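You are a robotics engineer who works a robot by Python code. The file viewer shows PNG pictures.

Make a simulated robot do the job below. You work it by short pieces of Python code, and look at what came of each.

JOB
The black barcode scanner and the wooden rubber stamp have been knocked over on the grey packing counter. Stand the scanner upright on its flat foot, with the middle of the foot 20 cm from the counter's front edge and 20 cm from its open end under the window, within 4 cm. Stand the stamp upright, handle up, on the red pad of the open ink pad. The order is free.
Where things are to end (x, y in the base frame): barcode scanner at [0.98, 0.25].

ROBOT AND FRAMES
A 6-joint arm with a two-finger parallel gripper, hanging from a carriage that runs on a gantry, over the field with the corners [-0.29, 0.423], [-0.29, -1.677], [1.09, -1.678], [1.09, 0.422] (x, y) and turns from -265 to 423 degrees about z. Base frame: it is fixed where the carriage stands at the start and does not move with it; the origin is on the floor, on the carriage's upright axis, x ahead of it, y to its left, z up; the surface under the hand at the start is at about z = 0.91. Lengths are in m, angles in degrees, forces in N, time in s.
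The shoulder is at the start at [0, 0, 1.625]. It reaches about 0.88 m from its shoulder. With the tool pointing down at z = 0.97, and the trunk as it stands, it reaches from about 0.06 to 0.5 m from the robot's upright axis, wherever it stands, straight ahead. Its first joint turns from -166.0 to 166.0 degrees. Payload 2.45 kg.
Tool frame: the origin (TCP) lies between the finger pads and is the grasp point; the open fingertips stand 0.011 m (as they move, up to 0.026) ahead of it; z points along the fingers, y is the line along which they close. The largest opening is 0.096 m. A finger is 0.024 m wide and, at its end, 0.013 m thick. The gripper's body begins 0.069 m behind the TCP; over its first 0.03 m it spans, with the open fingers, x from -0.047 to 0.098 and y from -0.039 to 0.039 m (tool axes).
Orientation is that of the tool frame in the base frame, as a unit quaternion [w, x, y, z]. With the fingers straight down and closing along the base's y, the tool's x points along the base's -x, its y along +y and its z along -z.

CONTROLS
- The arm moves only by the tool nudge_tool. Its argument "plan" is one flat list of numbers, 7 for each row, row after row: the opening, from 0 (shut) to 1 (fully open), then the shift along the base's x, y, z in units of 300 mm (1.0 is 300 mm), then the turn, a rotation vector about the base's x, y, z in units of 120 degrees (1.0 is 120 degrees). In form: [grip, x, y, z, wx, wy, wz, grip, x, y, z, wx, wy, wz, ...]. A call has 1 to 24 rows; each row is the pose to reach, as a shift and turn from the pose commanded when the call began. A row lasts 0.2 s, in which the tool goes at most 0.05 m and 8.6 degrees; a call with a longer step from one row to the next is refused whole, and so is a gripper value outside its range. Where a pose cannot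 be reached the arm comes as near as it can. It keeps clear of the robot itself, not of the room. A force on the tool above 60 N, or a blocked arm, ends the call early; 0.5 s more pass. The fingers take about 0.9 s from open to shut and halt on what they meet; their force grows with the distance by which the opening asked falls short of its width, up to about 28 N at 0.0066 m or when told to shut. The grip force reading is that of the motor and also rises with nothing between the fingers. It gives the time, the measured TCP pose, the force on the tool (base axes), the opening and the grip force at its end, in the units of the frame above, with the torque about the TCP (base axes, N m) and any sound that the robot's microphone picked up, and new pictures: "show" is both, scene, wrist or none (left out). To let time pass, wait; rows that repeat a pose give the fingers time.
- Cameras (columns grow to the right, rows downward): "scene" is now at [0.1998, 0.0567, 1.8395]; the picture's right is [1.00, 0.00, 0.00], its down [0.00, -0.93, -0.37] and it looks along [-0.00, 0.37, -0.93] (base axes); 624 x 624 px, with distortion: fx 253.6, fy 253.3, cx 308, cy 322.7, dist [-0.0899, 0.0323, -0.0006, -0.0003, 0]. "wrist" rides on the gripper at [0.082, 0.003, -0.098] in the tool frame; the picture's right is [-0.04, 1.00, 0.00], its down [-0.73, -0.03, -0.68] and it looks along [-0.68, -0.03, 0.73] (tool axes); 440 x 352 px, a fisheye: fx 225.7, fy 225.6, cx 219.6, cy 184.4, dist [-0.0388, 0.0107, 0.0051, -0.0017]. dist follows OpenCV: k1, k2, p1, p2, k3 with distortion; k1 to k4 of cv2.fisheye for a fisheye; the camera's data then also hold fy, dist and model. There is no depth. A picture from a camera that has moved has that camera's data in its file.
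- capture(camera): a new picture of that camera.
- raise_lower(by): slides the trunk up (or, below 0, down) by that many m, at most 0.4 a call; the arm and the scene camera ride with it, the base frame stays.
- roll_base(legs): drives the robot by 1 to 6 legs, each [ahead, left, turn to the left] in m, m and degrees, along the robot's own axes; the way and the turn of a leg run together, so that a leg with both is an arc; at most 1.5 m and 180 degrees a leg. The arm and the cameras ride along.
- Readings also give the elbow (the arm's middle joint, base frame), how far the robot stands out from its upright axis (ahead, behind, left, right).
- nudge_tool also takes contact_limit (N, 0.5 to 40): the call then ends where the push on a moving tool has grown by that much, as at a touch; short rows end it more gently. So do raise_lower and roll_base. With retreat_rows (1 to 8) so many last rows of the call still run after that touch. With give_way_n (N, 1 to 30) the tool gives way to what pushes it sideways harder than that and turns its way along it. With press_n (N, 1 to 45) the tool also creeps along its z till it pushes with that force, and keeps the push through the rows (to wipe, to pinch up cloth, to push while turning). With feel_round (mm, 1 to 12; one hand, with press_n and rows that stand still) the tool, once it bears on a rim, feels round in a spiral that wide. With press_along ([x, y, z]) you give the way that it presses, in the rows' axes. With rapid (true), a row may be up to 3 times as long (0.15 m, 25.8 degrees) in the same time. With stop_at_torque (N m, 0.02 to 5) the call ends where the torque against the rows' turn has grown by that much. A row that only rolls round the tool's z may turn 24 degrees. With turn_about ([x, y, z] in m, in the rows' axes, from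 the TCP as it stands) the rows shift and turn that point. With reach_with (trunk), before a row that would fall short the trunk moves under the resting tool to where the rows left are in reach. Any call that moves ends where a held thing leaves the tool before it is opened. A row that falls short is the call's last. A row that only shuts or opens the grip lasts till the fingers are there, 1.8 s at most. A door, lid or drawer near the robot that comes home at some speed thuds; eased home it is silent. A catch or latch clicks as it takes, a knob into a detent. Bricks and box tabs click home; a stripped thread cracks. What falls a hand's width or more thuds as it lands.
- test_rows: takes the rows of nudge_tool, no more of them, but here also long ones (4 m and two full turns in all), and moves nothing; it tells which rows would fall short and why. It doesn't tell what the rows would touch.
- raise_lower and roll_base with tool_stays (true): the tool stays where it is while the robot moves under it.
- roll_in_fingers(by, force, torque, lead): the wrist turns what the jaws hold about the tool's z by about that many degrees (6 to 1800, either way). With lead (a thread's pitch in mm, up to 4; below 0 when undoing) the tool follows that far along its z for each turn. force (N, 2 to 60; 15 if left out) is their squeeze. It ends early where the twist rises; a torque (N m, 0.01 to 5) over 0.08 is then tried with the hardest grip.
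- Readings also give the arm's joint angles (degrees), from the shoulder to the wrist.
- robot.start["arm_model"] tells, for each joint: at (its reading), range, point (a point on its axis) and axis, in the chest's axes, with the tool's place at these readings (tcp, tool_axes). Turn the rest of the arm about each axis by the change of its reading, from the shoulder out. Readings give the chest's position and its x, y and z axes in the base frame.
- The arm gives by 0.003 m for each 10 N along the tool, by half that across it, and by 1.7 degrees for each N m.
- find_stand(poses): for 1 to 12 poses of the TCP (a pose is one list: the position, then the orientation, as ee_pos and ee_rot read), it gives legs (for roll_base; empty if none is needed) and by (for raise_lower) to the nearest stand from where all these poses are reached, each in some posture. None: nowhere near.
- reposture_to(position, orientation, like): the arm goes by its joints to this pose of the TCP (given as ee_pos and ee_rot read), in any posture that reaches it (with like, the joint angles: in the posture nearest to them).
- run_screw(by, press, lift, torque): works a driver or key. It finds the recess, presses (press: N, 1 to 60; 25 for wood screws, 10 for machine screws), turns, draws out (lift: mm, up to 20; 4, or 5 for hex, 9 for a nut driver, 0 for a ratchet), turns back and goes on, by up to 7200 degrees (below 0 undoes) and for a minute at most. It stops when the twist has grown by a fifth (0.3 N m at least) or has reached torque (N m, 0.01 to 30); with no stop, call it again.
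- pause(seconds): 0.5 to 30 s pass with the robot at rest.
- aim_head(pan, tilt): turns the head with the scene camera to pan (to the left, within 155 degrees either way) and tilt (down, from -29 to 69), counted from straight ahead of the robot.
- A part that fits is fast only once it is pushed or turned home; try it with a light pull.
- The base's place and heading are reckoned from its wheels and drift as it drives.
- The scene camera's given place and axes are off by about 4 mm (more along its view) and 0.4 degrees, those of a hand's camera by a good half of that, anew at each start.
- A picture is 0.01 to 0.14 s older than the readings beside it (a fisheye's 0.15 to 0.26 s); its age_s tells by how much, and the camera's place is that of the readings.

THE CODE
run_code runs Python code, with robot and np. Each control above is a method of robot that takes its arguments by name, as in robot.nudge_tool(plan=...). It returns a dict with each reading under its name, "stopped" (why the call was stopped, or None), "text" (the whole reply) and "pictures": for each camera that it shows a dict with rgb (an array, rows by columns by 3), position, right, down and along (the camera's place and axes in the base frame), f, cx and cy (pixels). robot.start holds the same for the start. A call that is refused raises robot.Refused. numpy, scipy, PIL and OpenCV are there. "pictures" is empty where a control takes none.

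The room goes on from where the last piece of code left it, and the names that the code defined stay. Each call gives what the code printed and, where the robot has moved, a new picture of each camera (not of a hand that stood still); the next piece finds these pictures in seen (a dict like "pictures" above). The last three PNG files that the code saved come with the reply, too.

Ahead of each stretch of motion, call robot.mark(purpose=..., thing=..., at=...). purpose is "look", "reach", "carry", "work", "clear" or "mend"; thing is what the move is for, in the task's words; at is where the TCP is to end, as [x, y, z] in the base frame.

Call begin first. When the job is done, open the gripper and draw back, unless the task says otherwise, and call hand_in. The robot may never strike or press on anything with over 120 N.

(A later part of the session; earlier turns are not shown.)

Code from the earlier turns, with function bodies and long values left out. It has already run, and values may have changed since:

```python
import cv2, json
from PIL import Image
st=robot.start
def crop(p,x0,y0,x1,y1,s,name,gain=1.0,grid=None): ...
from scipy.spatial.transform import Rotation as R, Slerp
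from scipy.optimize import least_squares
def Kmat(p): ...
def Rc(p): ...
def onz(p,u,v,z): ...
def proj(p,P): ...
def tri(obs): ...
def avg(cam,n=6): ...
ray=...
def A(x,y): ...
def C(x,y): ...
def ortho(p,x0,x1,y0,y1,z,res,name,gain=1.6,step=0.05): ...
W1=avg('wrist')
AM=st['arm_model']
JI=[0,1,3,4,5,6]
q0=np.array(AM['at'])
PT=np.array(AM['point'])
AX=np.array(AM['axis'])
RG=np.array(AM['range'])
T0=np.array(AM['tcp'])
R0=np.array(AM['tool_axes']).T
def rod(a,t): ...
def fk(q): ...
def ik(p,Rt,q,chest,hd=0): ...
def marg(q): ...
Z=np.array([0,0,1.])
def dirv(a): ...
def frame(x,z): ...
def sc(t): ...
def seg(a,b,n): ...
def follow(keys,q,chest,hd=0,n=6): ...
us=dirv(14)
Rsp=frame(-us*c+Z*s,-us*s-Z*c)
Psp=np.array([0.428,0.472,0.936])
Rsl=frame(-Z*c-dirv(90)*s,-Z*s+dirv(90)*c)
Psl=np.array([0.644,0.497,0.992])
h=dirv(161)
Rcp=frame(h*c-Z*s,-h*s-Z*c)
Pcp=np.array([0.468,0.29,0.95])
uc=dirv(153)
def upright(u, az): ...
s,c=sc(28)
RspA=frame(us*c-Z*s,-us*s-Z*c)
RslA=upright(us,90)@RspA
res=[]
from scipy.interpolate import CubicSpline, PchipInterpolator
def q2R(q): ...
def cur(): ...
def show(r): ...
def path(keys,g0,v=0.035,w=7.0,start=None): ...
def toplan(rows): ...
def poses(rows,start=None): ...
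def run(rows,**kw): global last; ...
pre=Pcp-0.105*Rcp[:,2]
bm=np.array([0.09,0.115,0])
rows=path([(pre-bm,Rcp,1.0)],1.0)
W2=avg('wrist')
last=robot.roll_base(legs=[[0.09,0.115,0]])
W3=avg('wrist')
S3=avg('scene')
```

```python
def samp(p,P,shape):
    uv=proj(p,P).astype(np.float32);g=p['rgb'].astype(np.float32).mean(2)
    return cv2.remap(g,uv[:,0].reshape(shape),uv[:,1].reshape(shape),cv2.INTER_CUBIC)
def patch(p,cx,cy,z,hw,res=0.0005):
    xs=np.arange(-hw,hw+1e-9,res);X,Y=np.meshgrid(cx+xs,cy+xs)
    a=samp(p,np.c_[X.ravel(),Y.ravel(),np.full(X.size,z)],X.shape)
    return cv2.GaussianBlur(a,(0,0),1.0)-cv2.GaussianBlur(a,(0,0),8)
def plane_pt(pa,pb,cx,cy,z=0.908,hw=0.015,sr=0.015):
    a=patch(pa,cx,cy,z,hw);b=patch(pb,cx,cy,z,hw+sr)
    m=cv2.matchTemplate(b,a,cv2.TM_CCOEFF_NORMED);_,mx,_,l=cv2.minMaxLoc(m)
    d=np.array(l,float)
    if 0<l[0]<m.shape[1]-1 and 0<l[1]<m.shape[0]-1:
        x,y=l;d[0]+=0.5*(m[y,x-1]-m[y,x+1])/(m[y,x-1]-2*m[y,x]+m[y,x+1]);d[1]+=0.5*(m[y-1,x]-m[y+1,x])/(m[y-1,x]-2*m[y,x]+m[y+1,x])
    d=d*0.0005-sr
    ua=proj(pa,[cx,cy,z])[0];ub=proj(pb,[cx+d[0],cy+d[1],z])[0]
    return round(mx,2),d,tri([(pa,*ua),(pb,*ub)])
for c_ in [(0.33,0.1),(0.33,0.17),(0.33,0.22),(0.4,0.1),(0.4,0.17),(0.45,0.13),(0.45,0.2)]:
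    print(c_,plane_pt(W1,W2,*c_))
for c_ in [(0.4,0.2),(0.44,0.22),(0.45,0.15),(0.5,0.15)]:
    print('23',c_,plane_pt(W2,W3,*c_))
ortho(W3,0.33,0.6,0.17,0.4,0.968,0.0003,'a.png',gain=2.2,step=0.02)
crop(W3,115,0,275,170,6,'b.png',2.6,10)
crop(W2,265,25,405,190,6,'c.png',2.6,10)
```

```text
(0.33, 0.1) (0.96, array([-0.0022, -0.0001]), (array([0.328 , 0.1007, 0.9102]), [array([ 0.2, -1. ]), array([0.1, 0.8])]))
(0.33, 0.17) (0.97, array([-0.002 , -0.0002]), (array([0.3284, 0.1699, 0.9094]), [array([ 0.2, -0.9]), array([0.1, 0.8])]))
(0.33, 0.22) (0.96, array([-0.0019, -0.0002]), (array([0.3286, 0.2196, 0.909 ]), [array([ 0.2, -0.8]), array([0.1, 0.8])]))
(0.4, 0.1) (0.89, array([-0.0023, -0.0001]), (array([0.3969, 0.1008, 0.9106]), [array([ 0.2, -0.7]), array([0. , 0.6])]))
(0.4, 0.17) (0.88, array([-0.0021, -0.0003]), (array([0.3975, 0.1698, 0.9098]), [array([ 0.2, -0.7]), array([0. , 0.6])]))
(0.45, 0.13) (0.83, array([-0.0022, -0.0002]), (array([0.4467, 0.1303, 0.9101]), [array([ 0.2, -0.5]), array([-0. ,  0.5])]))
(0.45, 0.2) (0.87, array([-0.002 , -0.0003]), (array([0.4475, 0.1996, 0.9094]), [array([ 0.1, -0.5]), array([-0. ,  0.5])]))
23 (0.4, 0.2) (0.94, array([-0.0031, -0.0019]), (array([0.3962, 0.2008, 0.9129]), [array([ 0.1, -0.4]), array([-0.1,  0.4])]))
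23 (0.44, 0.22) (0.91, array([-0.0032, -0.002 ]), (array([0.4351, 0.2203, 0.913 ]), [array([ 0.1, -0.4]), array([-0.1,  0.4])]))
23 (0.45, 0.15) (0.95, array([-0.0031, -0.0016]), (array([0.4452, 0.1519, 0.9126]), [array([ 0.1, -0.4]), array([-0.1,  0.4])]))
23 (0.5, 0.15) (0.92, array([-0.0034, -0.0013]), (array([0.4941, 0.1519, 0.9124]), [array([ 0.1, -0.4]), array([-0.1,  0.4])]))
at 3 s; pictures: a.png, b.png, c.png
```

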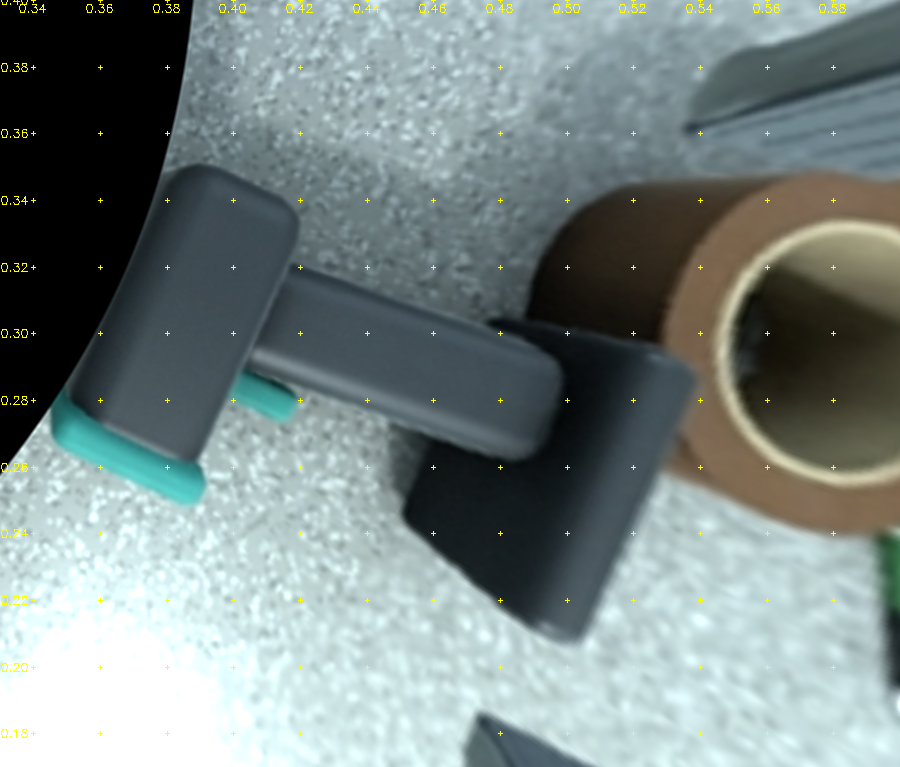

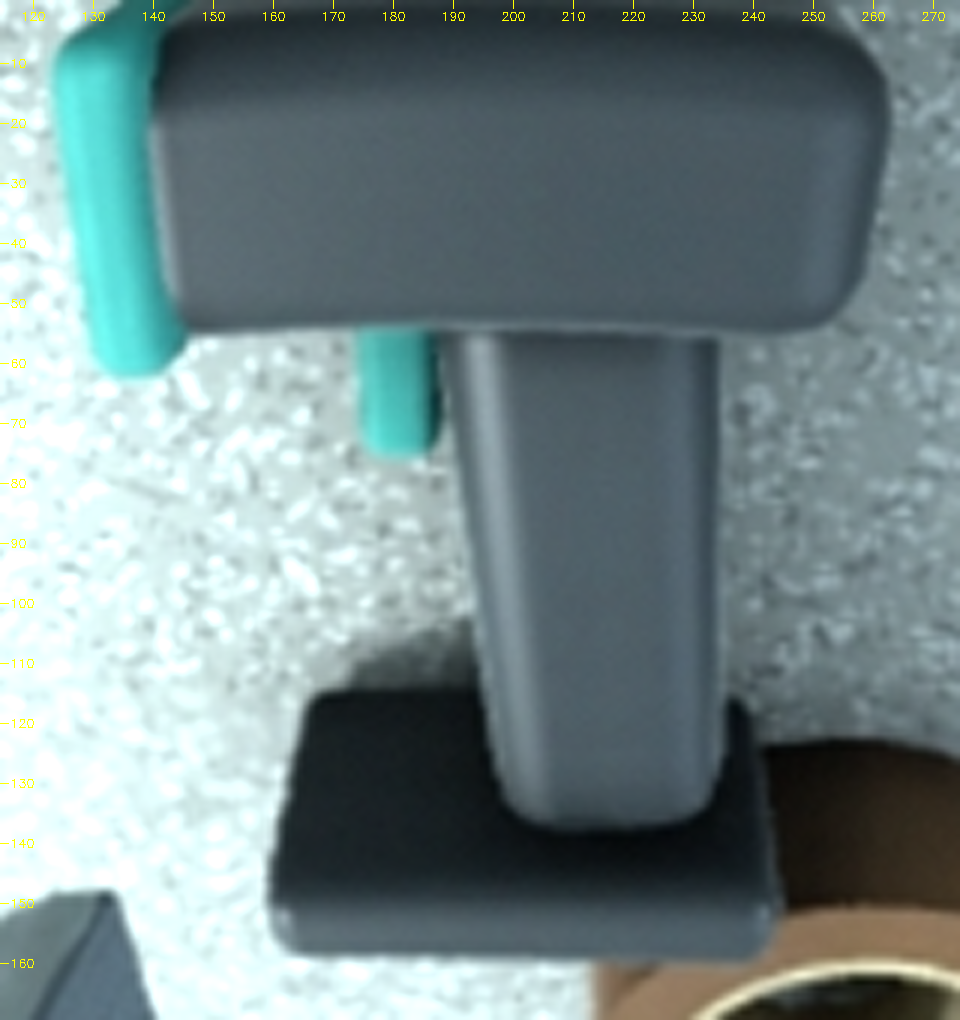

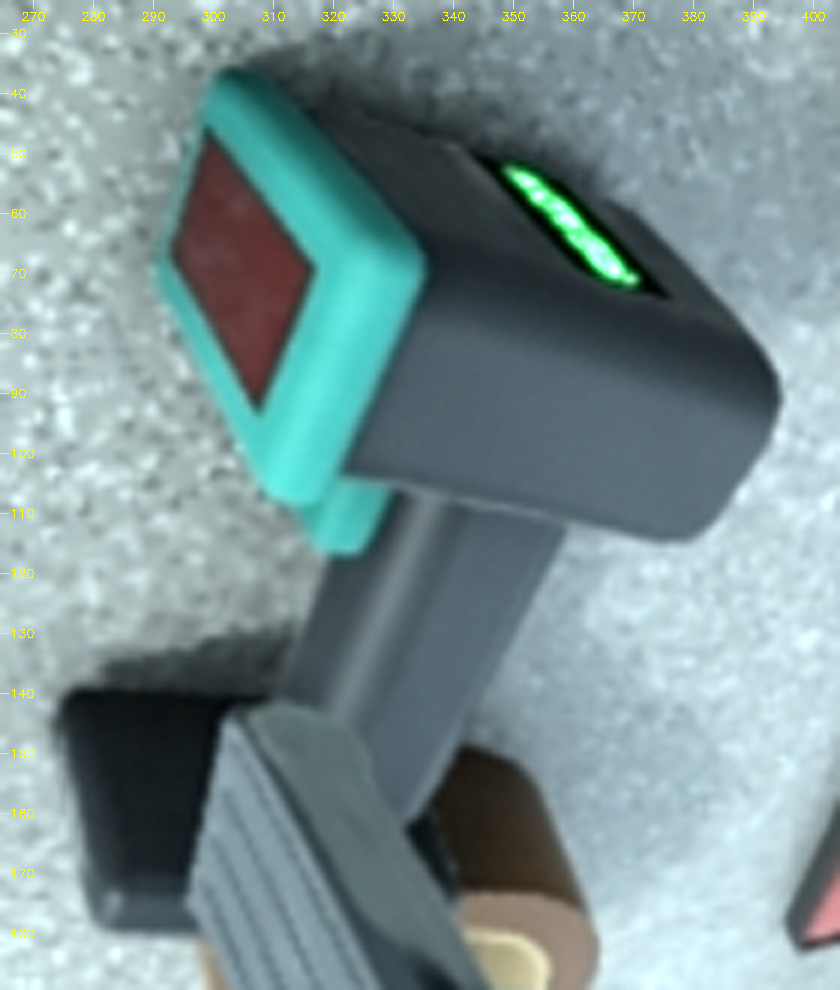

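```python
def adj(p,dt,dr):
    q=dict(p);M=R.from_rotvec(dr).as_matrix();q['position']=np.array(p['position'])+dt
    for k in['right','down','along']:q[k]=M@np.array(p[k])
    return q
def matches(pa,pb,pts,z=0.91,thr=0.8,hw=0.01):
    out=[]
    for cx,cy in pts:
        ua=proj(pa,[cx,cy,z])[0];u2=proj(pb,[cx,cy,z])[0]
        if not all(12<u[0]<428 and 12<u[1]<270 and np.hypot(u[0]-220,u[1]-184)<225 for u in(ua,u2)):continue
        mx,d,_=plane_pt(pa,pb,cx,cy,z,hw=hw,sr=0.012)
        if mx>thr and np.abs(d).max()<0.011: out.append((ua,proj(pb,[cx+d[0],cy+d[1],z])[0],d,(cx,cy)))
    return out
G=[(x,y) for x in np.arange(0.27,0.56,0.02) for y in np.arange(0.075,0.44,0.02) if not(0.32<x and 0.225<y<0.38)]
V=[W1,W2,W3];M={(i,j):matches(V[i],V[j],G) for i,j in[(0,1),(1,2),(0,2)]}
print({k:len(v) for k,v in M.items()})
def bundle(V,M,sig):
    D={k:(np.array([Rc(V[k[0]]).T@ray(V[k[0]],*m[0]) for m in v]),np.array([Rc(V[k[1]]).T@ray(V[k[1]],*m[1]) for m in v])) for k,v in M.items() if len(v)}
    def cams(x): return [adj(p,Rc(p)@x[1:4]+x[7+6*i:10+6*i],Rc(p)@x[4:7]+x[10+6*i:13+6*i]) for i,p in enumerate(V)]
    def f(x):
        Cs=cams(x);z=0.91+x[0];r=[[x[0]/0.004],x[1:4]/0.002,x[4:7]/0.004,x[7:]/np.ravel(sig)]
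        for (i,j),(a,b) in D.items():
            P=[]
            for c_,d in((Cs[i],a),(Cs[j],b)):
                w=d@Rc(c_).T;P.append(c_['position']+w*((z-c_['position'][2])/w[:,2])[:,None])
            e=((P[0]-P[1])[:,:2]/0.0003).ravel();r.append(np.sign(e)*np.sqrt(2*np.log1p(e**2/2)))
        return np.concatenate(r)
    s=least_squares(f,np.zeros(7+6*len(V)),x_scale=0.001)
    sd=np.sqrt(np.diag(np.linalg.inv(s.jac.T@s.jac)))
    print('z',0.91+s.x[0],sd[0],'mount',s.x[1:7],'cost',s.cost);print(s.x[7:].reshape(-1,6))
    return cams(s.x),s.x
sg=[.0006]*3+[.002]*3
Cs,xb=bundle(V,M,[sg,sg,[.002,.002,.0006,.002,.002,.004]]);zt=0.91+xb[0]
cr={0:(260,110,5),1:(265,25,6),2:(115,0,6)}
sil={'foot':{2:[(340,689),(400,688),(460,688),(293,750),(280,820),(272,880),(340,954),(450,957),(560,958),(700,961),(762,760),(773,850),(781,905)],1:[(110,688),(180,692),(250,696),(62,760),(72,830),(82,890),(130,932),(175,934)],0:[(170,575),(240,590),(106,650),(118,720),(160,782)]},
'handle':{2:[(447,400),(462,520),(474,640),(720,380),(721,520),(724,660)],1:[(322,575),(298,640),(545,570),(500,660),(465,730)],0:[(560,525),(510,580)]},
'head':{2:[(240,330),(330,327),(760,332),(886,110),(880,180),(868,260)],1:[(620,535),(740,485),(770,430),(740,315),(680,252),(400,128)],0:[(735,385),(758,435),(720,490),(610,518)]},
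'bezel':{2:[(54,90),(68,200),(84,320),(135,376)],1:[(195,120),(165,220),(185,350),(235,450),(235,68),(320,130),(390,210),(395,350)],0:[(420,170),(380,222),(520,165),(570,225),(385,325),(590,395)]}}
def sd_box(P,hs,r): q=np.abs(P)-(hs-r);return np.linalg.norm(np.maximum(q,0),axis=-1)+np.minimum(q.max(-1),0)-r
# scanner frame: origin sole centre, x forward, y lateral, z up
Rs0=np.array([dirv(243),np.cross(dirv(153),dirv(243)),dirv(153)]).T
def parts(x):
    o=x[:3];Rs=R.from_rotvec(x[3:6]).as_matrix()@Rs0;ry=lambda a:rod(np.array([0,1.,0]),a)
    return o,Rs,{'foot':(np.array([0,0,x[8]]),np.eye(3),x[6:9],x[9]),'handle':(np.array([x[10],0,0.07]),ry(x[11]),np.array([x[12],x[13],0.06]),0.008),
      'head':(np.array([x[14],0,x[15]]),ry(x[16]),x[17:20],x[20]),'bezel':(np.array([x[14],0,x[15]])+ry(x[16])@[x[21],0,0],ry(x[16]),x[22:25],0.005)}
x0=np.array([0.52,0.25,0.947,0,0,0, .048,.037,.008,.006, -.012,-.14,.017,.014, -.008,.14,0,.045,.031,.021,.01, .043,.006,.033,.023])
def silres(x,sil,Cs,cr):
    o,Rs,pp=parts(x);r=[];ts=np.linspace(0.03,0.4,1500)
    for k,d in sil.items():
        c_,Rp,hs,rr=pp[k]
        for i,pts in d.items():
            a,b,s=cr[i];D=np.array([ray(Cs[i],a+u/s-.5,b+v/s-.5) for u,v in pts])
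            P=Cs[i]['position']+D[:,None]*ts[None,:,None]
            r.append(sd_box((((P-o)@Rs)-c_)@Rp,hs,rr).min(1))
    return np.concatenate(r)
def low(x,k):
    o,Rs,pp=parts(x);c_,Rp,hs,rr=pp[k];return (o+Rs@c_)[2]-np.abs((Rs@Rp)[2])@(hs-rr)-rr
pri=np.r_[[.05]*3,[.2]*3,[.01]*3,.003,.02,.2,.01,.01,.02,.02,.2,[.01]*3,.004,[.01]*4]
sol=least_squares(lambda x:np.r_[silres(x,sil,Cs,cr)/0.0005,(x-x0)/pri,(low(x,'foot')-zt)/0.001,(low(x,'head')-zt)/0.002],x0,x_scale=pri,loss='soft_l1')
xs_=sol.x;print(xs_);print(np.sqrt(np.diag(np.linalg.inv(sol.jac.T@sol.jac))));print(np.round(silres(xs_,sil,Cs,cr)*1000,1))
oS,RS,PP=parts(xs_);print(oS,'\n',RS,'lean',np.degrees(xs_[[11,16]]),[low(xs_,k) for k in PP])
print('handle mid',oS+RS@PP['handle'][0],'axes\n',RS@PP['handle'][1])
tg=tri([(Cs[2],115+395/6-.5,457/6-.5),(Cs[1],265+340/6-.5,25+554/6-.5)]);print('trigger end',tg,RS.T@(tg[0]-oS))
```

```text
{(0, 1): 103, (1, 2): 87, (0, 2): 67}
z 0.9103760446539542 0.0020687532197986858 mount [ 0.0017 -0.0006  0.0015 -0.0001  0.0019 -0.0023] cost 39.30284043162993
[[-0.0004  0.0004  0.0001  0.0007  0.0002 -0.0005]
 [ 0.0003 -0.0005 -0.0003  0.0002  0.0003  0.0012]
 [ 0.0011  0.0005  0.0002 -0.0012 -0.0002 -0.0008]]
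[ 0.5219  0.2499  0.9422 -0.0098  0.0111  0.0476  0.0462  0.0306  0.0098  0.0067 -0.0114  0.0963  0.0195  0.0134  0.0009  0.1453 -0.0095  0.0424  0.0321
  0.0219  0.0118  0.0453  0.0068  0.0338  0.0235]
[0.0016 0.0007 0.0006 0.0088 0.0062 0.0153 0.0005 0.0009 0.0016 0.0028 0.0009 0.0204 0.0003 0.0005 0.0024 0.0018 0.0161 0.0015 0.0009 0.0006 0.002  0.0013
 0.0005 0.0006 0.0003]
[ 0.1  0.1  0.   0.5  0.2 -0.4 -0.5 -0.  -0.   0.1 -0.1 -0.1  0.2 -0.2  0.   0.4 -1.6 -0.5  0.  -0.3 -0.1 -0.5 -0.2  0.3  0.7  1.2 -0.3  0.1  1.1 -0.2 -0.1
  0.5 -0.2 -0.2 -0.3 -0.3 -0.1  0.2  1.1 -0.  -0.2 -0.6 -0.6 -0.   0.2  0.3  0.4 -0.2  0.7  0.5  0.1 -1.8 -0.3  0.1  0.3 -0.6 -0.4  0.1  0.  -0.3  0.   0.9
  0.8 -0.6 -0.1 -0.1 -0.   0.3  0.2  0.1  0.5 -1.2  0.2]
[0.5219 0.2499 0.9422] 
 [[-0.411   0.0109 -0.9115]
 [-0.9115  0.0101  0.4112]
 [ 0.0137  0.9999  0.0058]] lean [ 5.5183 -0.5419] [np.float64(0.9111746070310107), np.float64(0.9286001336331776), np.float64(0.9104864939566142), np.float64(0.9097403968755187)]
handle mid [0.4627 0.2891 0.9425] axes
 [[-0.3215  0.0109 -0.9469]
 [-0.9468  0.0101  0.3216]
 [ 0.0131  0.9999  0.0071]]
trigger end (array([0.4272, 0.2724, 0.9522]), [array([ 0.1, -0.3]), array([-0.1,  0.2])]) [0.0185 0.0092 0.0956]
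at 3 s; pictures: none, as the robot has not moved
```

```python
off=xb[7+12:10+12];oS3=oS-off
Hx=RS@PP['handle'][1];h=Hx[:,2].copy();h[2]=0;h/=np.linalg.norm(h)
s,c=sc(15);Rcp=frame(h*c-Z*s,-h*s-Z*c)
Hm=oS3+RS@PP['handle'][0]+0.001*h
Pcp=Hm-0.005*Rcp[:,2];print(Pcp)
robot.mark(purpose='reach',thing='barcode scanner',at=[float(x) for x in Pcp])
rows=path([(Pcp,Rcp,0.72)],1.0,v=0.022)
rows=np.r_[rows,[np.r_[rows[-1,:6],0.0]]];print(rows)
r=run(rows)
W4=avg('wrist');pose4=cur()
crop(W4,0,0,440,352,2.5,'a.png',1.8,20)
```

```text
[0.4595 0.2893 0.9471]
[[ 0.0018 -0.0009 -0.0105  0.0036  0.0022  0.0396  0.972 ]
 [ 0.0053 -0.0027 -0.0315  0.0107  0.0067  0.1189  0.916 ]
 [ 0.0088 -0.0045 -0.0525  0.0178  0.0111  0.1981  0.86  ]
 [ 0.0124 -0.0064 -0.0735  0.0249  0.0155  0.2774  0.804 ]
 [ 0.0159 -0.0082 -0.0945  0.032   0.02    0.3566  0.748 ]
 [ 0.0177 -0.0091 -0.105   0.0356  0.0222  0.3962  0.72  ]
 [ 0.0177 -0.0091 -0.105   0.0356  0.0222  0.3962  0.    ]]
{'stopped': None, 'time': 5.7, 'ee_pos': [0.461, 0.2895, 0.9471], 'ee_rot': [0.129, 0.161, 0.978, -0.02], 'contact_force': [0.4, -0.1, 0.0], 'ft_torque': [-0.01, 0.06, 0.02], 'finger_gap': 0.0401, 'grasp_force': 27.5, 'joint angles': [-31.6, 8.6, 0.0, 65.2, -12.7, -64.6, 54.8], 'robot x, y, heading': [0.0907, 0.1176, -0.3], 'chest position': [0.0907, 0.1158, 1.6251]}
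at 6 s; pictures: scene, wrist, a.png
```

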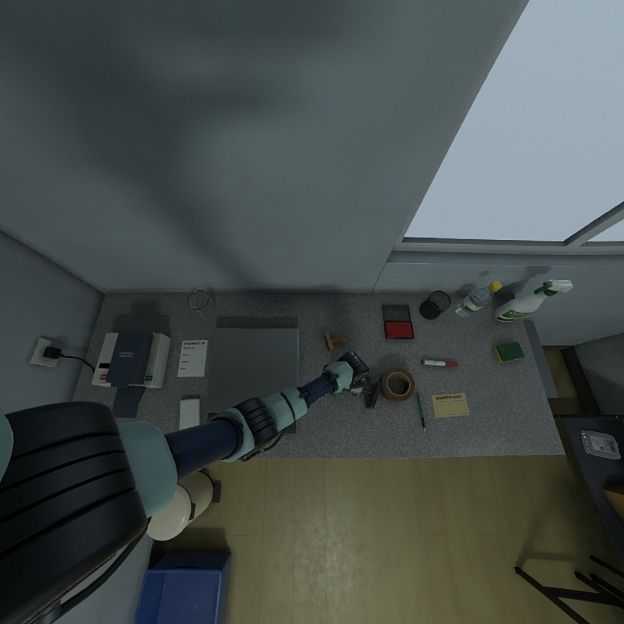

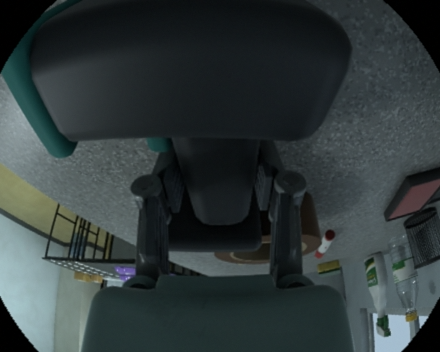

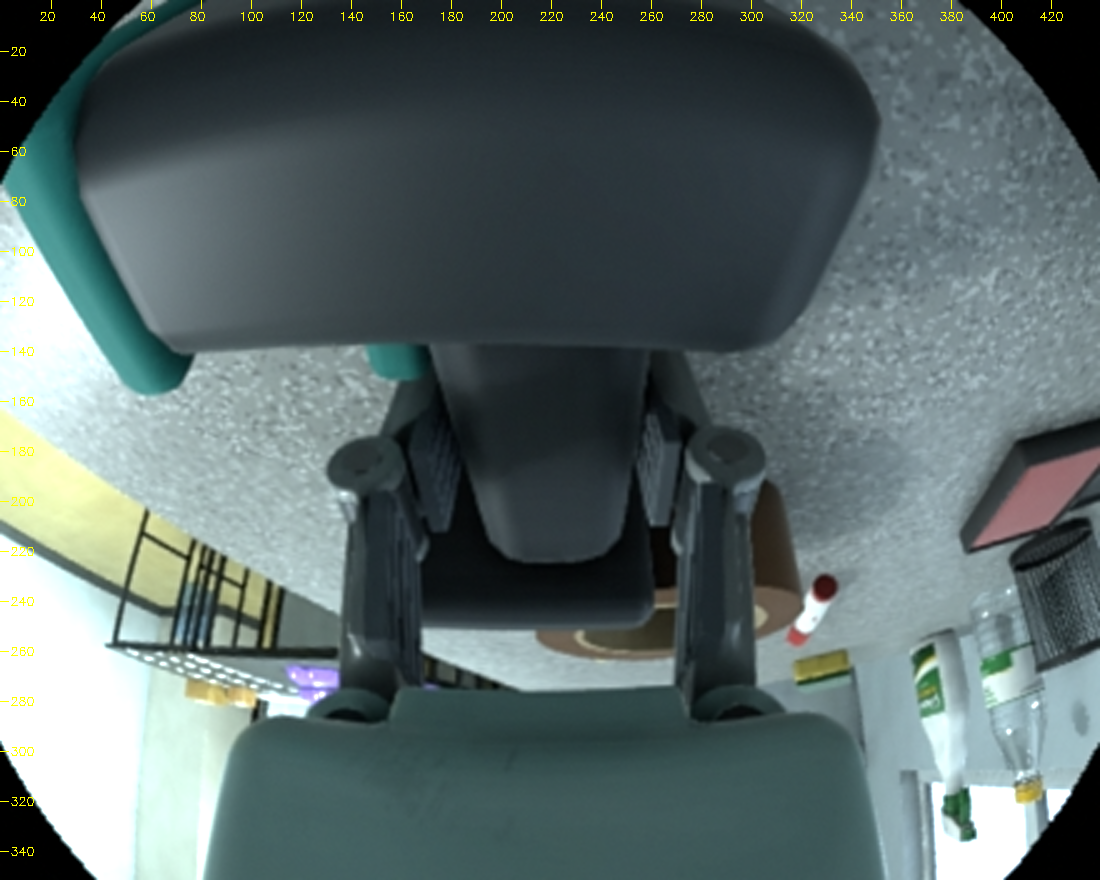

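```python
def mount(p,x=None):
    x=xb if x is None else x
    return adj(p,Rc(p)@x[1:4],Rc(p)@x[4:7])
G2=[(x,y) for x in np.arange(0.36,0.56,0.015) for y in np.arange(0.12,0.46,0.015) if not(0.235<y<0.36)]
V=[W1,W2,W3,W4];M[(2,3)]=matches(W3,W4,G2);M[(1,3)]=matches(W2,W4,G2);print({k:len(v) for k,v in M.items()})
sg2=[.0015,.0015,.0006,.002,.002,.004]
Cs,xb=bundle(V,M,[sg,sg,sg2,sg2]);zt=0.91+xb[0]
cr[3]=(0,0,2.5)
sil['foot'][3]=[(450,626),(520,629),(600,630),(653,560)]
sil['handle'][3]=[(443,400),(462,480),(646,390),(638,470)]
sil['head'][3]=[(250,350),(330,345),(720,352),(812,300),(858,190),(860,70)]
sil['bezel'][3]=[(150,394),(70,305),(30,240)]
sol=least_squares(lambda x:np.r_[silres(x,sil,Cs,cr)/0.0005,(x-x0)/pri,(low(x,'foot')-zt)/0.001,(low(x,'head')-zt)/0.002],xs_,x_scale=pri,loss='soft_l1')
xs_=sol.x;print(xs_);print(np.round(silres(xs_,sil,Cs,cr)*1000,1))
oS,RS,PP=parts(xs_);print(oS,'\n',RS,'lean',np.degrees(xs_[[11,16]]))
p4=pose4[0]+xb[25:28];R4=R.from_rotvec(xb[28:31]).as_matrix()@pose4[1]
oT=R4.T@(oS-p4);RT=R4.T@RS;print('in tool',oT,'\n',RT)
def boxpts(c_,Rp,hs,n=5):
    g=np.stack(np.meshgrid(*[np.linspace(-1,1,n)]*3),-1).reshape(-1,3);return c_+(g*hs)@Rp.T
SP=np.concatenate([boxpts(*PP[k][:3]) for k in PP])@RT.T+oT
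HP=np.r_[boxpts(np.array([0.0255,0,-0.084]),np.eye(3),np.array([0.0725,0.045,0.015])),boxpts(np.array([0.035,0,-0.12]),np.eye(3),np.array([0.085,0.05,0.02])),boxpts(np.array([0,0,-0.2]),np.eye(3),np.array([0.05,0.05,0.07]))]
def cyl(P,c_,rad,top):
    a=np.hypot(P[:,0]-c_[0],P[:,1]-c_[1])-rad;b=P[:,2]-top
    return (np.hypot(np.maximum(a,0),np.maximum(b,0))+np.minimum(np.maximum(a,b),0)).min()
def report(ps,q,ch,hd,obj=None):
    for p,Rm in ps:
        q,e=ik(p,Rm,q,ch,hd);Hh=HP@Rm.T+p
        o='' if obj is None else ' obj z %.3f tape %.3f'%((obj@Rm.T+p)[:,2].min()-.91,cyl(obj@Rm.T+p,(0.6,0.291),0.057,0.962))
        print(p.round(3),q[JI].round(0),'e%.4f'%e,'hand z %.3f tape %.3f'%(Hh[:,2].min()-.91,cyl(Hh,(0.6,0.291),0.057,0.962)),o)
    return q
az=62
Rfin=np.array([np.cross(-dirv(az),Z),-dirv(az),Z]).T
Rcl=Rfin@RT.T;Pcl=np.array([0.98,0.25,0.91])-Rcl@oT;print(Pcl,'\n',Rcl)
pc,Rr=cur();rv=R.from_matrix(Rcl@Rr.T).as_rotvec();print(np.degrees(np.linalg.norm(rv)))
fr=lambda f:R.from_rotvec(rv*f).as_matrix()@Rr
bm=np.array([0.49,0.035,0])
k1=[(pc+[-0.008,0,0.04],fr(0.0),0),(pc+[-0.018,-0.008,0.09],fr(0.15),0),(pc+[-0.02,-0.03,0.14],fr(0.5),0)]
rows1=path(k1,0,v=0.03,w=7.8);ch=np.array(last['chest position'])
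q=report(poses(rows1),np.array(last['joint angles'],float),ch,-0.3,SP)
s2=(k1[-1][0]+bm,k1[-1][1]);print()
rows2=path([(Pcl+[0,0,0.04],Rcl,0),(Pcl+[0,0,0.012],Rcl,0)],0,v=0.025,w=7.8,start=s2)
q=report(poses(rows2,s2),q,ch+bm,-0.3,SP);print()
s3=(Pcl,Rcl)
rows3=path([(Pcl-0.09*Rcl[:,2],Rcl,.8),(Psp-0.09*Rsp[:,2],Rsp,.6)],0.8,v=0.045,w=8,start=s3)
q=report(poses(rows3,s3)+[(Psp,Rsp),(Psl,Rsl)],q,ch+bm,-0.3)
```

```text
{(0, 1): 103, (1, 2): 87, (0, 2): 67, (2, 3): 83, (1, 3): 51}
z 0.909298959382192 0.001812447532477717 mount [ 0.0018 -0.0005  0.0013 -0.0003  0.0021 -0.0025] cost 82.45906071566193
[[-0.0005  0.0001 -0.0002  0.0007  0.0005 -0.0004]
 [ 0.0002 -0.0004 -0.0005  0.0003  0.0006  0.0012]
 [ 0.0013  0.0011 -0.0002 -0.0014 -0.0002 -0.0007]
 [ 0.0005  0.0003  0.0009 -0.0001 -0.0006 -0.0003]]
[ 0.5229  0.2505  0.9415 -0.0103  0.0088  0.0491  0.0465  0.0306  0.0101  0.0069 -0.0116  0.0877  0.0199  0.0131 -0.0005  0.146  -0.0065  0.041   0.0312
  0.0213  0.0085  0.0467  0.0069  0.0341  0.0237]
[ 0.1  0.1  0.   0.5  0.2 -0.5 -0.6 -0.  -0.   0.1 -0.3 -0.3  0.  -0.1  0.   0.4 -1.6 -0.4  0.1 -0.4 -0.1 -0.5 -0.2  0.3  0.8  1.2 -0.5  0.   0.6  2.6 -0.1
  0.1  0.9 -0.8 -0.5  0.2 -0.2 -0.2 -0.6 -0.5 -0.1  0.1  1.1 -0.7  0.4  1.5  2.9 -0.  -0.1 -0.4 -0.8 -0.1  0.1  0.4  0.1 -0.5  0.3  0.2  0.2 -1.7 -1.5  0.1
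  0.4  0.1 -0.1 -0.3  0.9  0.3  0.4 -0.6 -0.3  0.2 -0.1 -0.3  0.1  0.9  0.8 -0.6 -0.1 -0.2 -0.   0.1  0.1  0.1  0.5 -1.4  0.2  0.2 -0.1  0.1]
[0.5229 0.2505 0.9415] 
 [[-0.4096  0.0085 -0.9122]
 [-0.9122  0.0105  0.4097]
 [ 0.0131  0.9999  0.0034]] lean [ 5.0224 -0.3724]
in tool [-0.0667 -0.0176  0.0246] 
 [[ 0.0883 -0.264   0.9605]
 [-0.9953  0.0153  0.0957]
 [-0.0399 -0.9644 -0.2614]]
[0.9864 0.2393 0.9821] 
 [[ 0.046   0.8716  0.488 ]
 [ 0.2745 -0.4807  0.8328]
 [ 0.9605  0.0957 -0.2614]]
122.55912318965271
[0.458 0.29  0.961] [-32.   7.  70. -12. -68.  54.] e0.0000 hand z 0.092 tape 0.092  obj z 0.011 tape 0.004
[0.453 0.289 0.989] [-32.   5.  79. -12. -74.  53.] e0.0000 hand z 0.120 tape 0.119  obj z 0.039 tape 0.010
[0.447 0.287 1.013] [-30.   2.  86.  -7. -78.  53.] e0.0000 hand z 0.147 tape 0.142  obj z 0.059 tape 0.020
[0.444 0.284 1.028] [-27.   1.  91.  -2. -81.  54.] e0.0000 hand z 0.166 tape 0.155  obj z 0.065 tape 0.032
[0.443 0.28  1.041] [-23.   0.  94.   4. -82.  55.] e0.0000 hand z 0.183 tape 0.166  obj z 0.070 tape 0.042
[0.442 0.277 1.053] [-19.  -1.  97.  10. -84.  57.] e0.0000 hand z 0.197 tape 0.176  obj z 0.074 tape 0.052
[0.442 0.273 1.065] [-16.  -2.  99.  15. -85.  58.] e0.0000 hand z 0.200 tape 0.185  obj z 0.079 tape 0.061
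[0.441 0.269 1.075] [-12.  -2. 100.  21. -86.  60.] e0.0000 hand z 0.202 tape 0.192  obj z 0.083 tape 0.069
[0.441 0.266 1.082] [ -8.  -3. 101.  27. -86.  62.] e0.0000 hand z 0.201 tape 0.196  obj z 0.085 tape 0.074
[0.441 0.262 1.086] [ -5.  -4. 101.  32. -85.  63.] e0.0000 hand z 0.197 tape 0.198  obj z 0.086 tape 0.078
[0.441 0.259 1.087] [ -3.  -4. 100.  35. -84.  64.] e0.0000 hand z 0.194 tape 0.197  obj z 0.085 tape 0.078

[0.934 0.291 1.087] [ -1.  -4.  99.  38. -84.  64.] e0.0000 hand z 0.189 tape 0.274  obj z 0.084 tape 0.232
[0.941 0.284 1.086] [  2.  -4.  96.  43. -83.  65.] e0.0000 hand z 0.181 tape 0.280  obj z 0.082 tape 0.244
[0.948 0.278 1.085] [  6.  -3.  93.  49. -81.  65.] e0.0000 hand z 0.172 tape 0.284  obj z 0.080 tape 0.256
[0.954 0.271 1.082] [  9.  -3.  89.  54. -80.  65.] e0.0000 hand z 0.162 tape 0.286  obj z 0.078 tape 0.263
[0.961 0.264 1.078] [ 11.  -2.  84.  59. -78.  66.] e0.0000 hand z 0.152 tape 0.285  obj z 0.077 tape 0.266
[0.968 0.258 1.073] [ 13.  -1.  79.  65. -77.  65.] e0.0000 hand z 0.142 tape 0.282  obj z 0.075 tape 0.266
[0.975 0.251 1.065] [ 15.   0.  73.  71. -75.  64.] e0.0000 hand z 0.129 tape 0.276  obj z 0.072 tape 0.267
[0.981 0.244 1.052] [ 17.   2.  65.  77. -73.  62.] e0.0000 hand z 0.113 tape 0.270  obj z 0.065 tape 0.269
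[0.986 0.24  1.03 ] [ 18.   6.  53.  83. -72.  56.] e0.0001 hand z 0.088 tape 0.263  obj z 0.047 tape 0.271
[0.986 0.239 1.006] [ 18.  10.  41.  86. -71.  48.] e0.0001 hand z 0.065 tape 0.259  obj z 0.024 tape 0.271
[0.986 0.239 0.994] [ 18.  14.  32.  87. -71.  42.] e0.0001 hand z 0.053 tape 0.258  obj z 0.012 tape 0.271

[0.978 0.22  0.988] [ 22.  16.  26.  86. -73.  39.] e0.0000 hand z 0.047 tape 0.259 
[0.96  0.181 1.   ] [ 29.  12.  37.  79. -80.  44.] e0.0000 hand z 0.059 tape 0.265 
[0.923 0.164 1.006] [ 36.   6.  47.  74. -86.  47.] e0.0000 hand z 0.064 tape 0.248 
[0.879 0.166 1.006] [ 41.   1.  54.  69. -92.  46.] e0.0000 hand z 0.064 tape 0.216 
[0.835 0.171 1.005] [ 45.  -3.  59.  62. -99.  42.] e0.0000 hand z 0.065 tape 0.189 
[0.796 0.179 1.005] [  46.   -5.   62.   56. -105.   38.] e0.0000 hand z 0.066 tape 0.169 
[0.765 0.19  1.005] [  46.   -7.   66.   50. -110.   34.] e0.0000 hand z 0.067 tape 0.154 
[0.738 0.203 1.005] [  44.  -10.   70.   46. -112.   30.] e0.0000 hand z 0.069 tape 0.139 
[0.713 0.218 1.004] [  40.  -12.   73.   42. -114.   27.] e0.0000 hand z 0.071 tape 0.124 
[0.689 0.234 1.004] [  34.  -15.   77.   40. -114.   26.] e0.0000 hand z 0.073 tape 0.109 
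[0.667 0.252 1.003] [  26.  -18.   80.   39. -113.   26.] e0.0000 hand z 0.075 tape 0.094 
[0.647 0.271 1.003] [  15.  -20.   83.   40. -110.   28.] e0.0001 hand z 0.078 tape 0.076 
[0.627 0.292 1.002] [   2.  -21.   86.   42. -106.   32.] e0.0001 hand z 0.081 tape 0.055 
[0.607 0.314 1.001] [ -13.  -22.   87.   45. -101.   38.] e0.0000 hand z 0.083 tape 0.038 
[0.588 0.338 1.001] [-28. -21.  88.  47. -96.  45.] e0.0001 hand z 0.086 tape 0.034 
[0.57  0.362 1.   ] [-42. -18.  87.  48. -93.  51.] e0.0001 hand z 0.088 tape 0.036 
[0.552 0.388 0.999] [-54. -13.  84.  48. -92.  55.] e0.0001 hand z 0.091 tape 0.039 
[0.535 0.415 0.998] [-63.  -8.  80.  47. -92.  59.] e0.0001 hand z 0.093 tape 0.044 
[0.518 0.444 0.998] [-71.  -1.  73.  45. -92.  60.] e0.0001 hand z 0.095 tape 0.069 
[0.501 0.473 0.997] [-77.   8.  63.  44. -93.  59.] e0.0001 hand z 0.097 tape 0.105 
[0.493 0.488 0.996] [-79.  13.  56.  42. -93.  58.] e0.0000 hand z 0.097 tape 0.126 
[0.428 0.472 0.936] [-89.  18.  34.  48. -75.  52.] e0.0000 hand z 0.037 tape 0.111 
[0.644 0.497 0.992] [-73. -18.  92.  21. -35. -31.] e0.0000 hand z 0.068 tape 0.024
at 6 s; pictures: none, as the robot has not moved
```

```python
robot.mark(purpose='carry',thing='barcode scanner',at=[float(x) for x in Pcl])
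k1=[(pc+[-0.010,0,0.04],fr(0.0),0),(pc+[-0.018,-0.01,0.09],fr(0.15),0),(pc+[-0.02,-0.035,0.14],fr(0.5),0)]
r=run(path(k1,0,v=0.028,w=7.8))
W5=avg('wrist');S5=avg('scene');pose5=cur()
assert r['stopped'] is None and r['finger_gap']>0.035
crop(W5,0,0,440,352,2.5,'a.png',1.8,20)
def edges(p): 
    g=cv2.GaussianBlur(np.log(p['rgb'].astype(np.float32).mean(2)+5),(0,0),1);return np.hypot(cv2.Sobel(g,cv2.CV_32F,1,0),cv2.Sobel(g,cv2.CV_32F,0,1))
def teal(p):
    a=p['rgb'].astype(float);m=(a[...,1]>1.8*a[...,0])&(a[...,1]>25);m[:100]=0;m[200:]=0;m[:,110:]=0;v,u=np.nonzero(m);return np.array([u.mean(),v.mean(),v.max()])
print(teal(W4),teal(W5))
if np.abs(teal(W4)-teal(W5)).max()<8:
    last=robot.roll_base(legs=[[0.49,0.03,0]]);show(last)
    W6=avg('wrist');S6=avg('scene');pose6=cur();print(teal(W6))
    ortho(S6,0.1,1.3,0.0,0.7,0.91,0.001,'b.png')
```

```text
{'stopped': 'stopped in row 6: the held thing left the tool; the commanded pose is now the measured one', 'time': 7.1, 'ee_pos': [0.4426, 0.2782, 1.0409], 'ee_rot': [0.059, 0.281, 0.953, 0.095], 'contact_force': [-0.4, -0.3, -0.4], 'ft_torque': [-0.04, -0.04, -0.02], 'finger_gap': 0.0137, 'grasp_force': 2.3, 'joint angles': [-22.5, -0.1, 0.0, 94.3, 4.4, -82.1, 55.0], 'robot x, y, heading': [0.0907, 0.1177, -0.3], 'chest position': [0.0907, 0.1158, 1.6251]}
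Traceback (most recent call last):
  File "code10", line 5, in <module>
    assert r['stopped'] is None and r['finger_gap']>0.035
           ^^^^^^^^^^^^^^^^^^^^^^^^^^^^^^^^^^^^^^^^^^^^^^
AssertionError
at 7 s; pictures: scene, wrist
```

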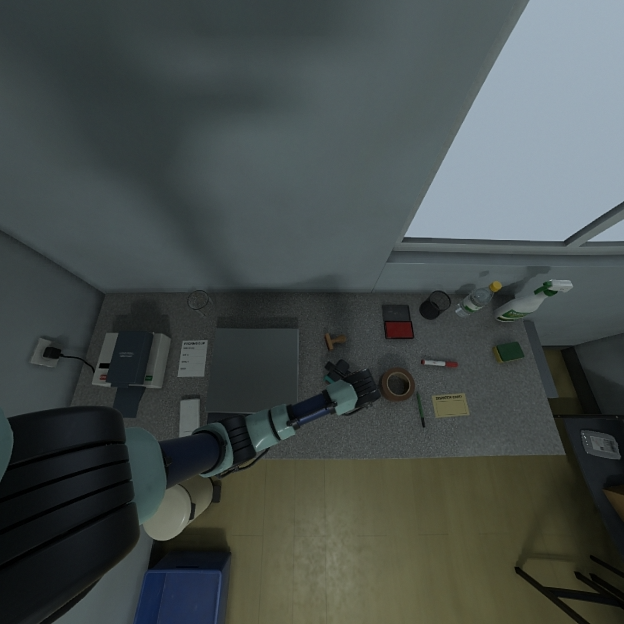

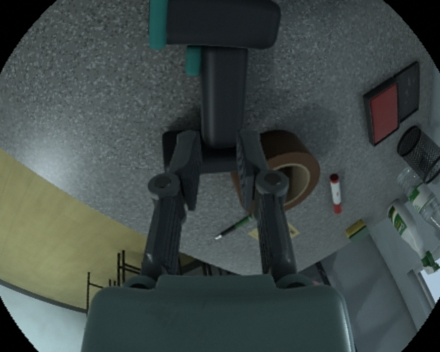

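```python
print(r['text'])
crop(W4,120,120,320,290,5,'a.png',3.0,10)
crop(W5,135,0,335,215,5,'b.png',2.6,10)
a=crop(S3,310,295,480,440,5,None,1.8,20);b=crop(S5,310,295,480,440,5,None,1.8,20)
Image.fromarray(np.hstack([a,b])).save('c.png')
```

```text
time: 7.1
ee_pos: [0.4426, 0.2782, 1.0409]
ee_rot: [0.059, 0.281, 0.953, 0.095]
contact_force: [-0.4, -0.3, -0.4]
ft_torque: [-0.04, -0.04, -0.02]
finger_gap: 0.0137
grasp_force: 2.3
joint angles: [-22.5, -0.1, 0.0, 94.3, 4.4, -82.1, 55.0]
elbow: [0.122, 0.128, 1.27]
joints allow a turn about the tool's z of: [110.0, -220.0]
trunk travel left (down, up): [-0.579, 0.023]
robot x, y, heading: [0.0907, 0.1177, -0.3]
stands out: [0.387, 0.094, 0.219, 0.094]
chest position: [0.0907, 0.1158, 1.6251]
chest axes: [[1.0, -0.0018, -0.0001], [0.0018, 1.0, 0.0], [0.0001, 0.0, 1.0]]
head pan, tilt: [90.1, 68.5]
stopped in row 6: the held thing left the tool; the commanded pose is now the measured one
at 7 s; pictures: a.png, b.png, c.png
```

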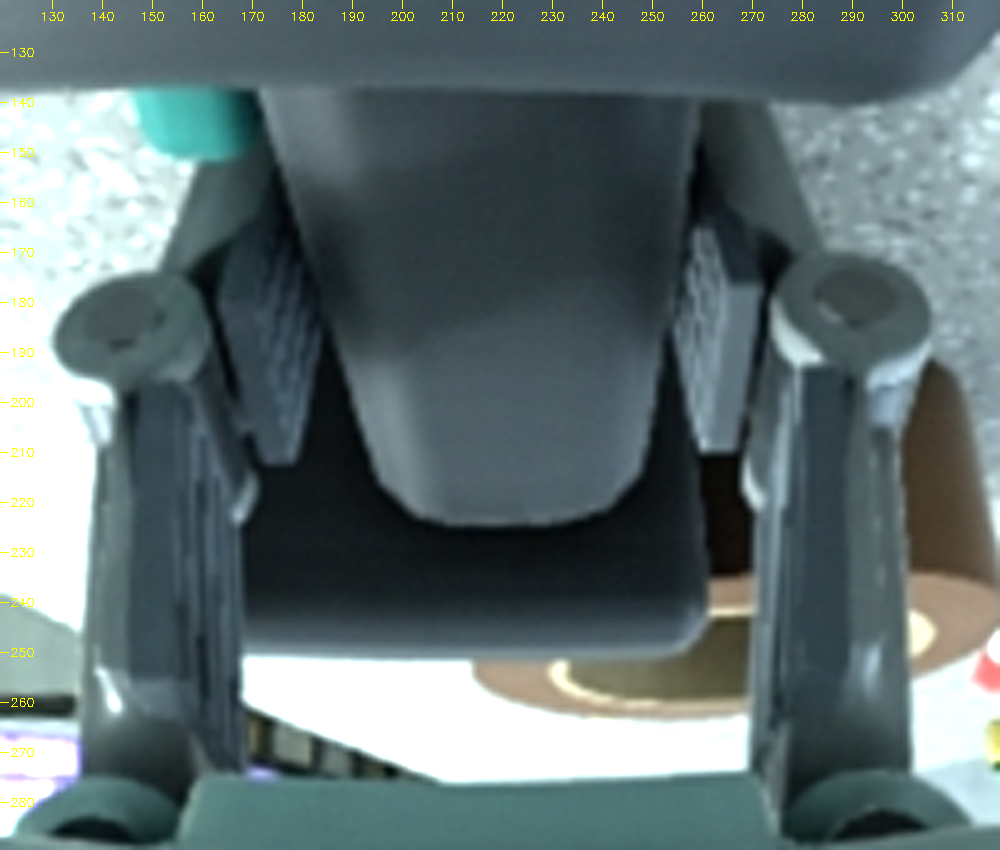

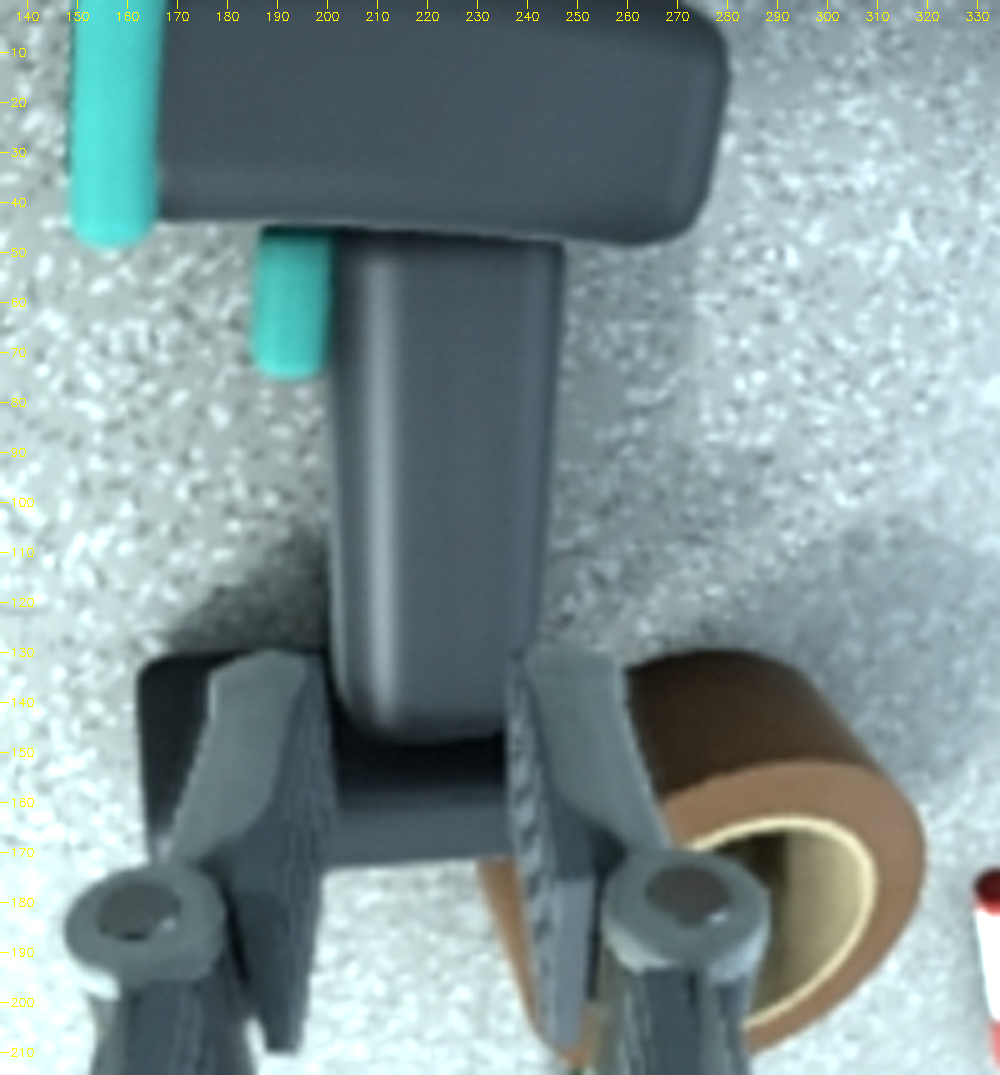

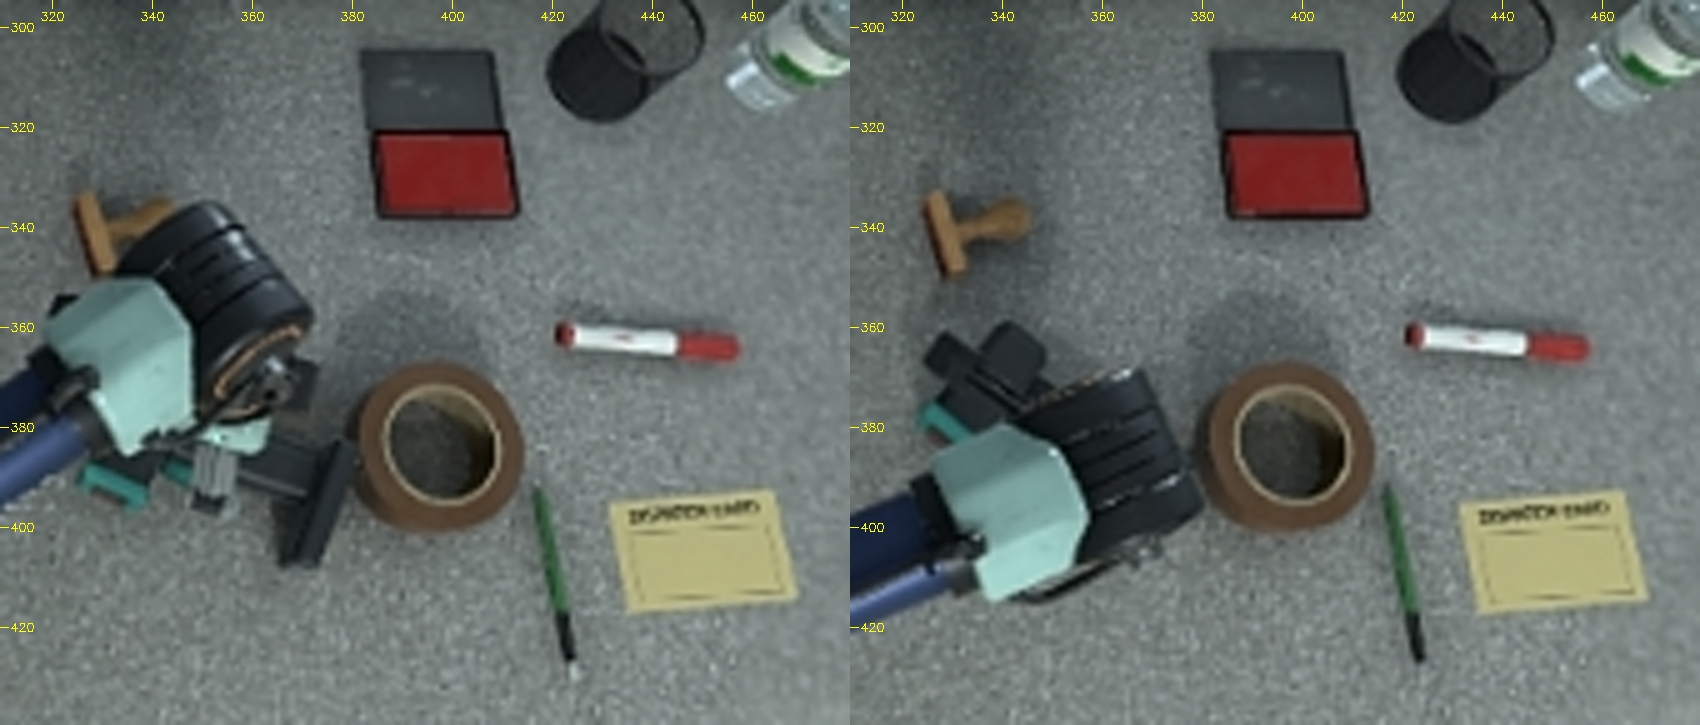

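```python
rr=robot.capture(camera='wrist');print(rr['text'])
W5=avg('wrist')
def tool_cam(p,pose):
    q=dict(p);q['position']=pose[1].T@(np.array(p['position'])-pose[0])
    for k in['right','down','along']:q[k]=pose[1].T@np.array(p[k])
    return q
def onx(p,u,v,x): d=ray(p,u,v);o=p['position'];return o+d*(x-o[0])/d[0]
T5=tool_cam(mount(W5),pose5)
b5=lambda x,y:(135+x/5-.5,y/5-.5)
print('pads now',onx(T5,*b5(322,655),.012),onx(T5,*b5(510,655),.012),onx(T5,*b5(298,1050),-.012),onx(T5,*b5(545,1046),-.012))
b4=lambda x,y:(120+x/5-.5,120+y/5-.5)
print('pads at grip',onx(T5,*b4(296,463),-.012),onx(T5,*b4(700,452),-.012))
print('pads open',onx(T5,333/2.5-.5,373/2.5-.5,.012),onx(T5,760/2.5-.5,358/2.5-.5,.012),onx(T5,307/2.5-.5,580/2.5-.5,-.012),onx(T5,793/2.5-.5,570/2.5-.5,-.012))
def fitpose(cams,sil,cr,xinit,lying=True):
    def full(y): x=xs_.copy();x[:6]=y;return x
    def f(y):
        x=full(y);r=silres(x,sil,cams,cr)/0.0005
        if lying:r=np.r_[r,(low(x,'foot')-low(xs_,'foot'))/0.0005,(low(x,'head')-low(xs_,'head'))/0.0005,(parts(x)[1][2,0]-RS[2,0])/0.01]
        return r
    s=least_squares(f,xinit,x_scale=[.01]*3+[.1]*3,loss='soft_l1');print(np.round(s.fun*.5,1));return full(s.x)
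sil5={'foot':{0:[(190,653),(139,720),(146,810),(370,866),(450,860)]},'handle':{0:[(328,450),(327,600),(562,290),(552,420),(540,580)]},'head':{0:[(220,221),(620,245),(722,140),(730,80)]},'bezel':{0:[(68,60),(69,180),(110,247)]}}
x5=fitpose([mount(W5)],sil5,{0:(135,0,5)},xs_[:6]+[-.01,-.01,0,0,0,-.15])
o5,R5,_=parts(x5);print(o5,'\n',R5,'az',np.degrees(np.arctan2(R5[1,2],R5[0,2])),'handle',o5+R5@PP['handle'][0])
ortho(mount(W5),0.33,0.68,0.15,0.4,0.955,0.0003,'a.png',gain=2.2,step=0.02)
crop(W5,0,0,440,352,2.5,'b.png',1.8,20)
```

```text
taken
pads now [ 0.012  -0.0099  0.0294] [0.012  0.0139 0.0278] [-0.012  -0.0117 -0.0156] [-0.012   0.0155 -0.0158]
pads at grip [-0.012  -0.0201 -0.0173] [-0.012   0.0242 -0.0171]
pads open [ 0.012  -0.0497  0.0124] [0.012  0.0537 0.0133] [-0.012  -0.0507 -0.0316] [-0.012   0.0541 -0.0315]
[ 0.3 -0.8 -1.3 -0.   0.1 -0.2  1.  -0.7 -0.9 -1.   0.   0.1  0.6  0.1  0.2 -0.3 -0.1 -0.6  0.  -0.1]
[0.5028 0.2478 0.9407] 
 [[-0.6446  0.0134 -0.7644]
 [-0.7644  0.0024  0.6447]
 [ 0.0105  0.9999  0.0087]] az 139.85348909176625 handle [0.4568 0.3018 0.9412]
at 7 s; pictures: a.png, b.png
```

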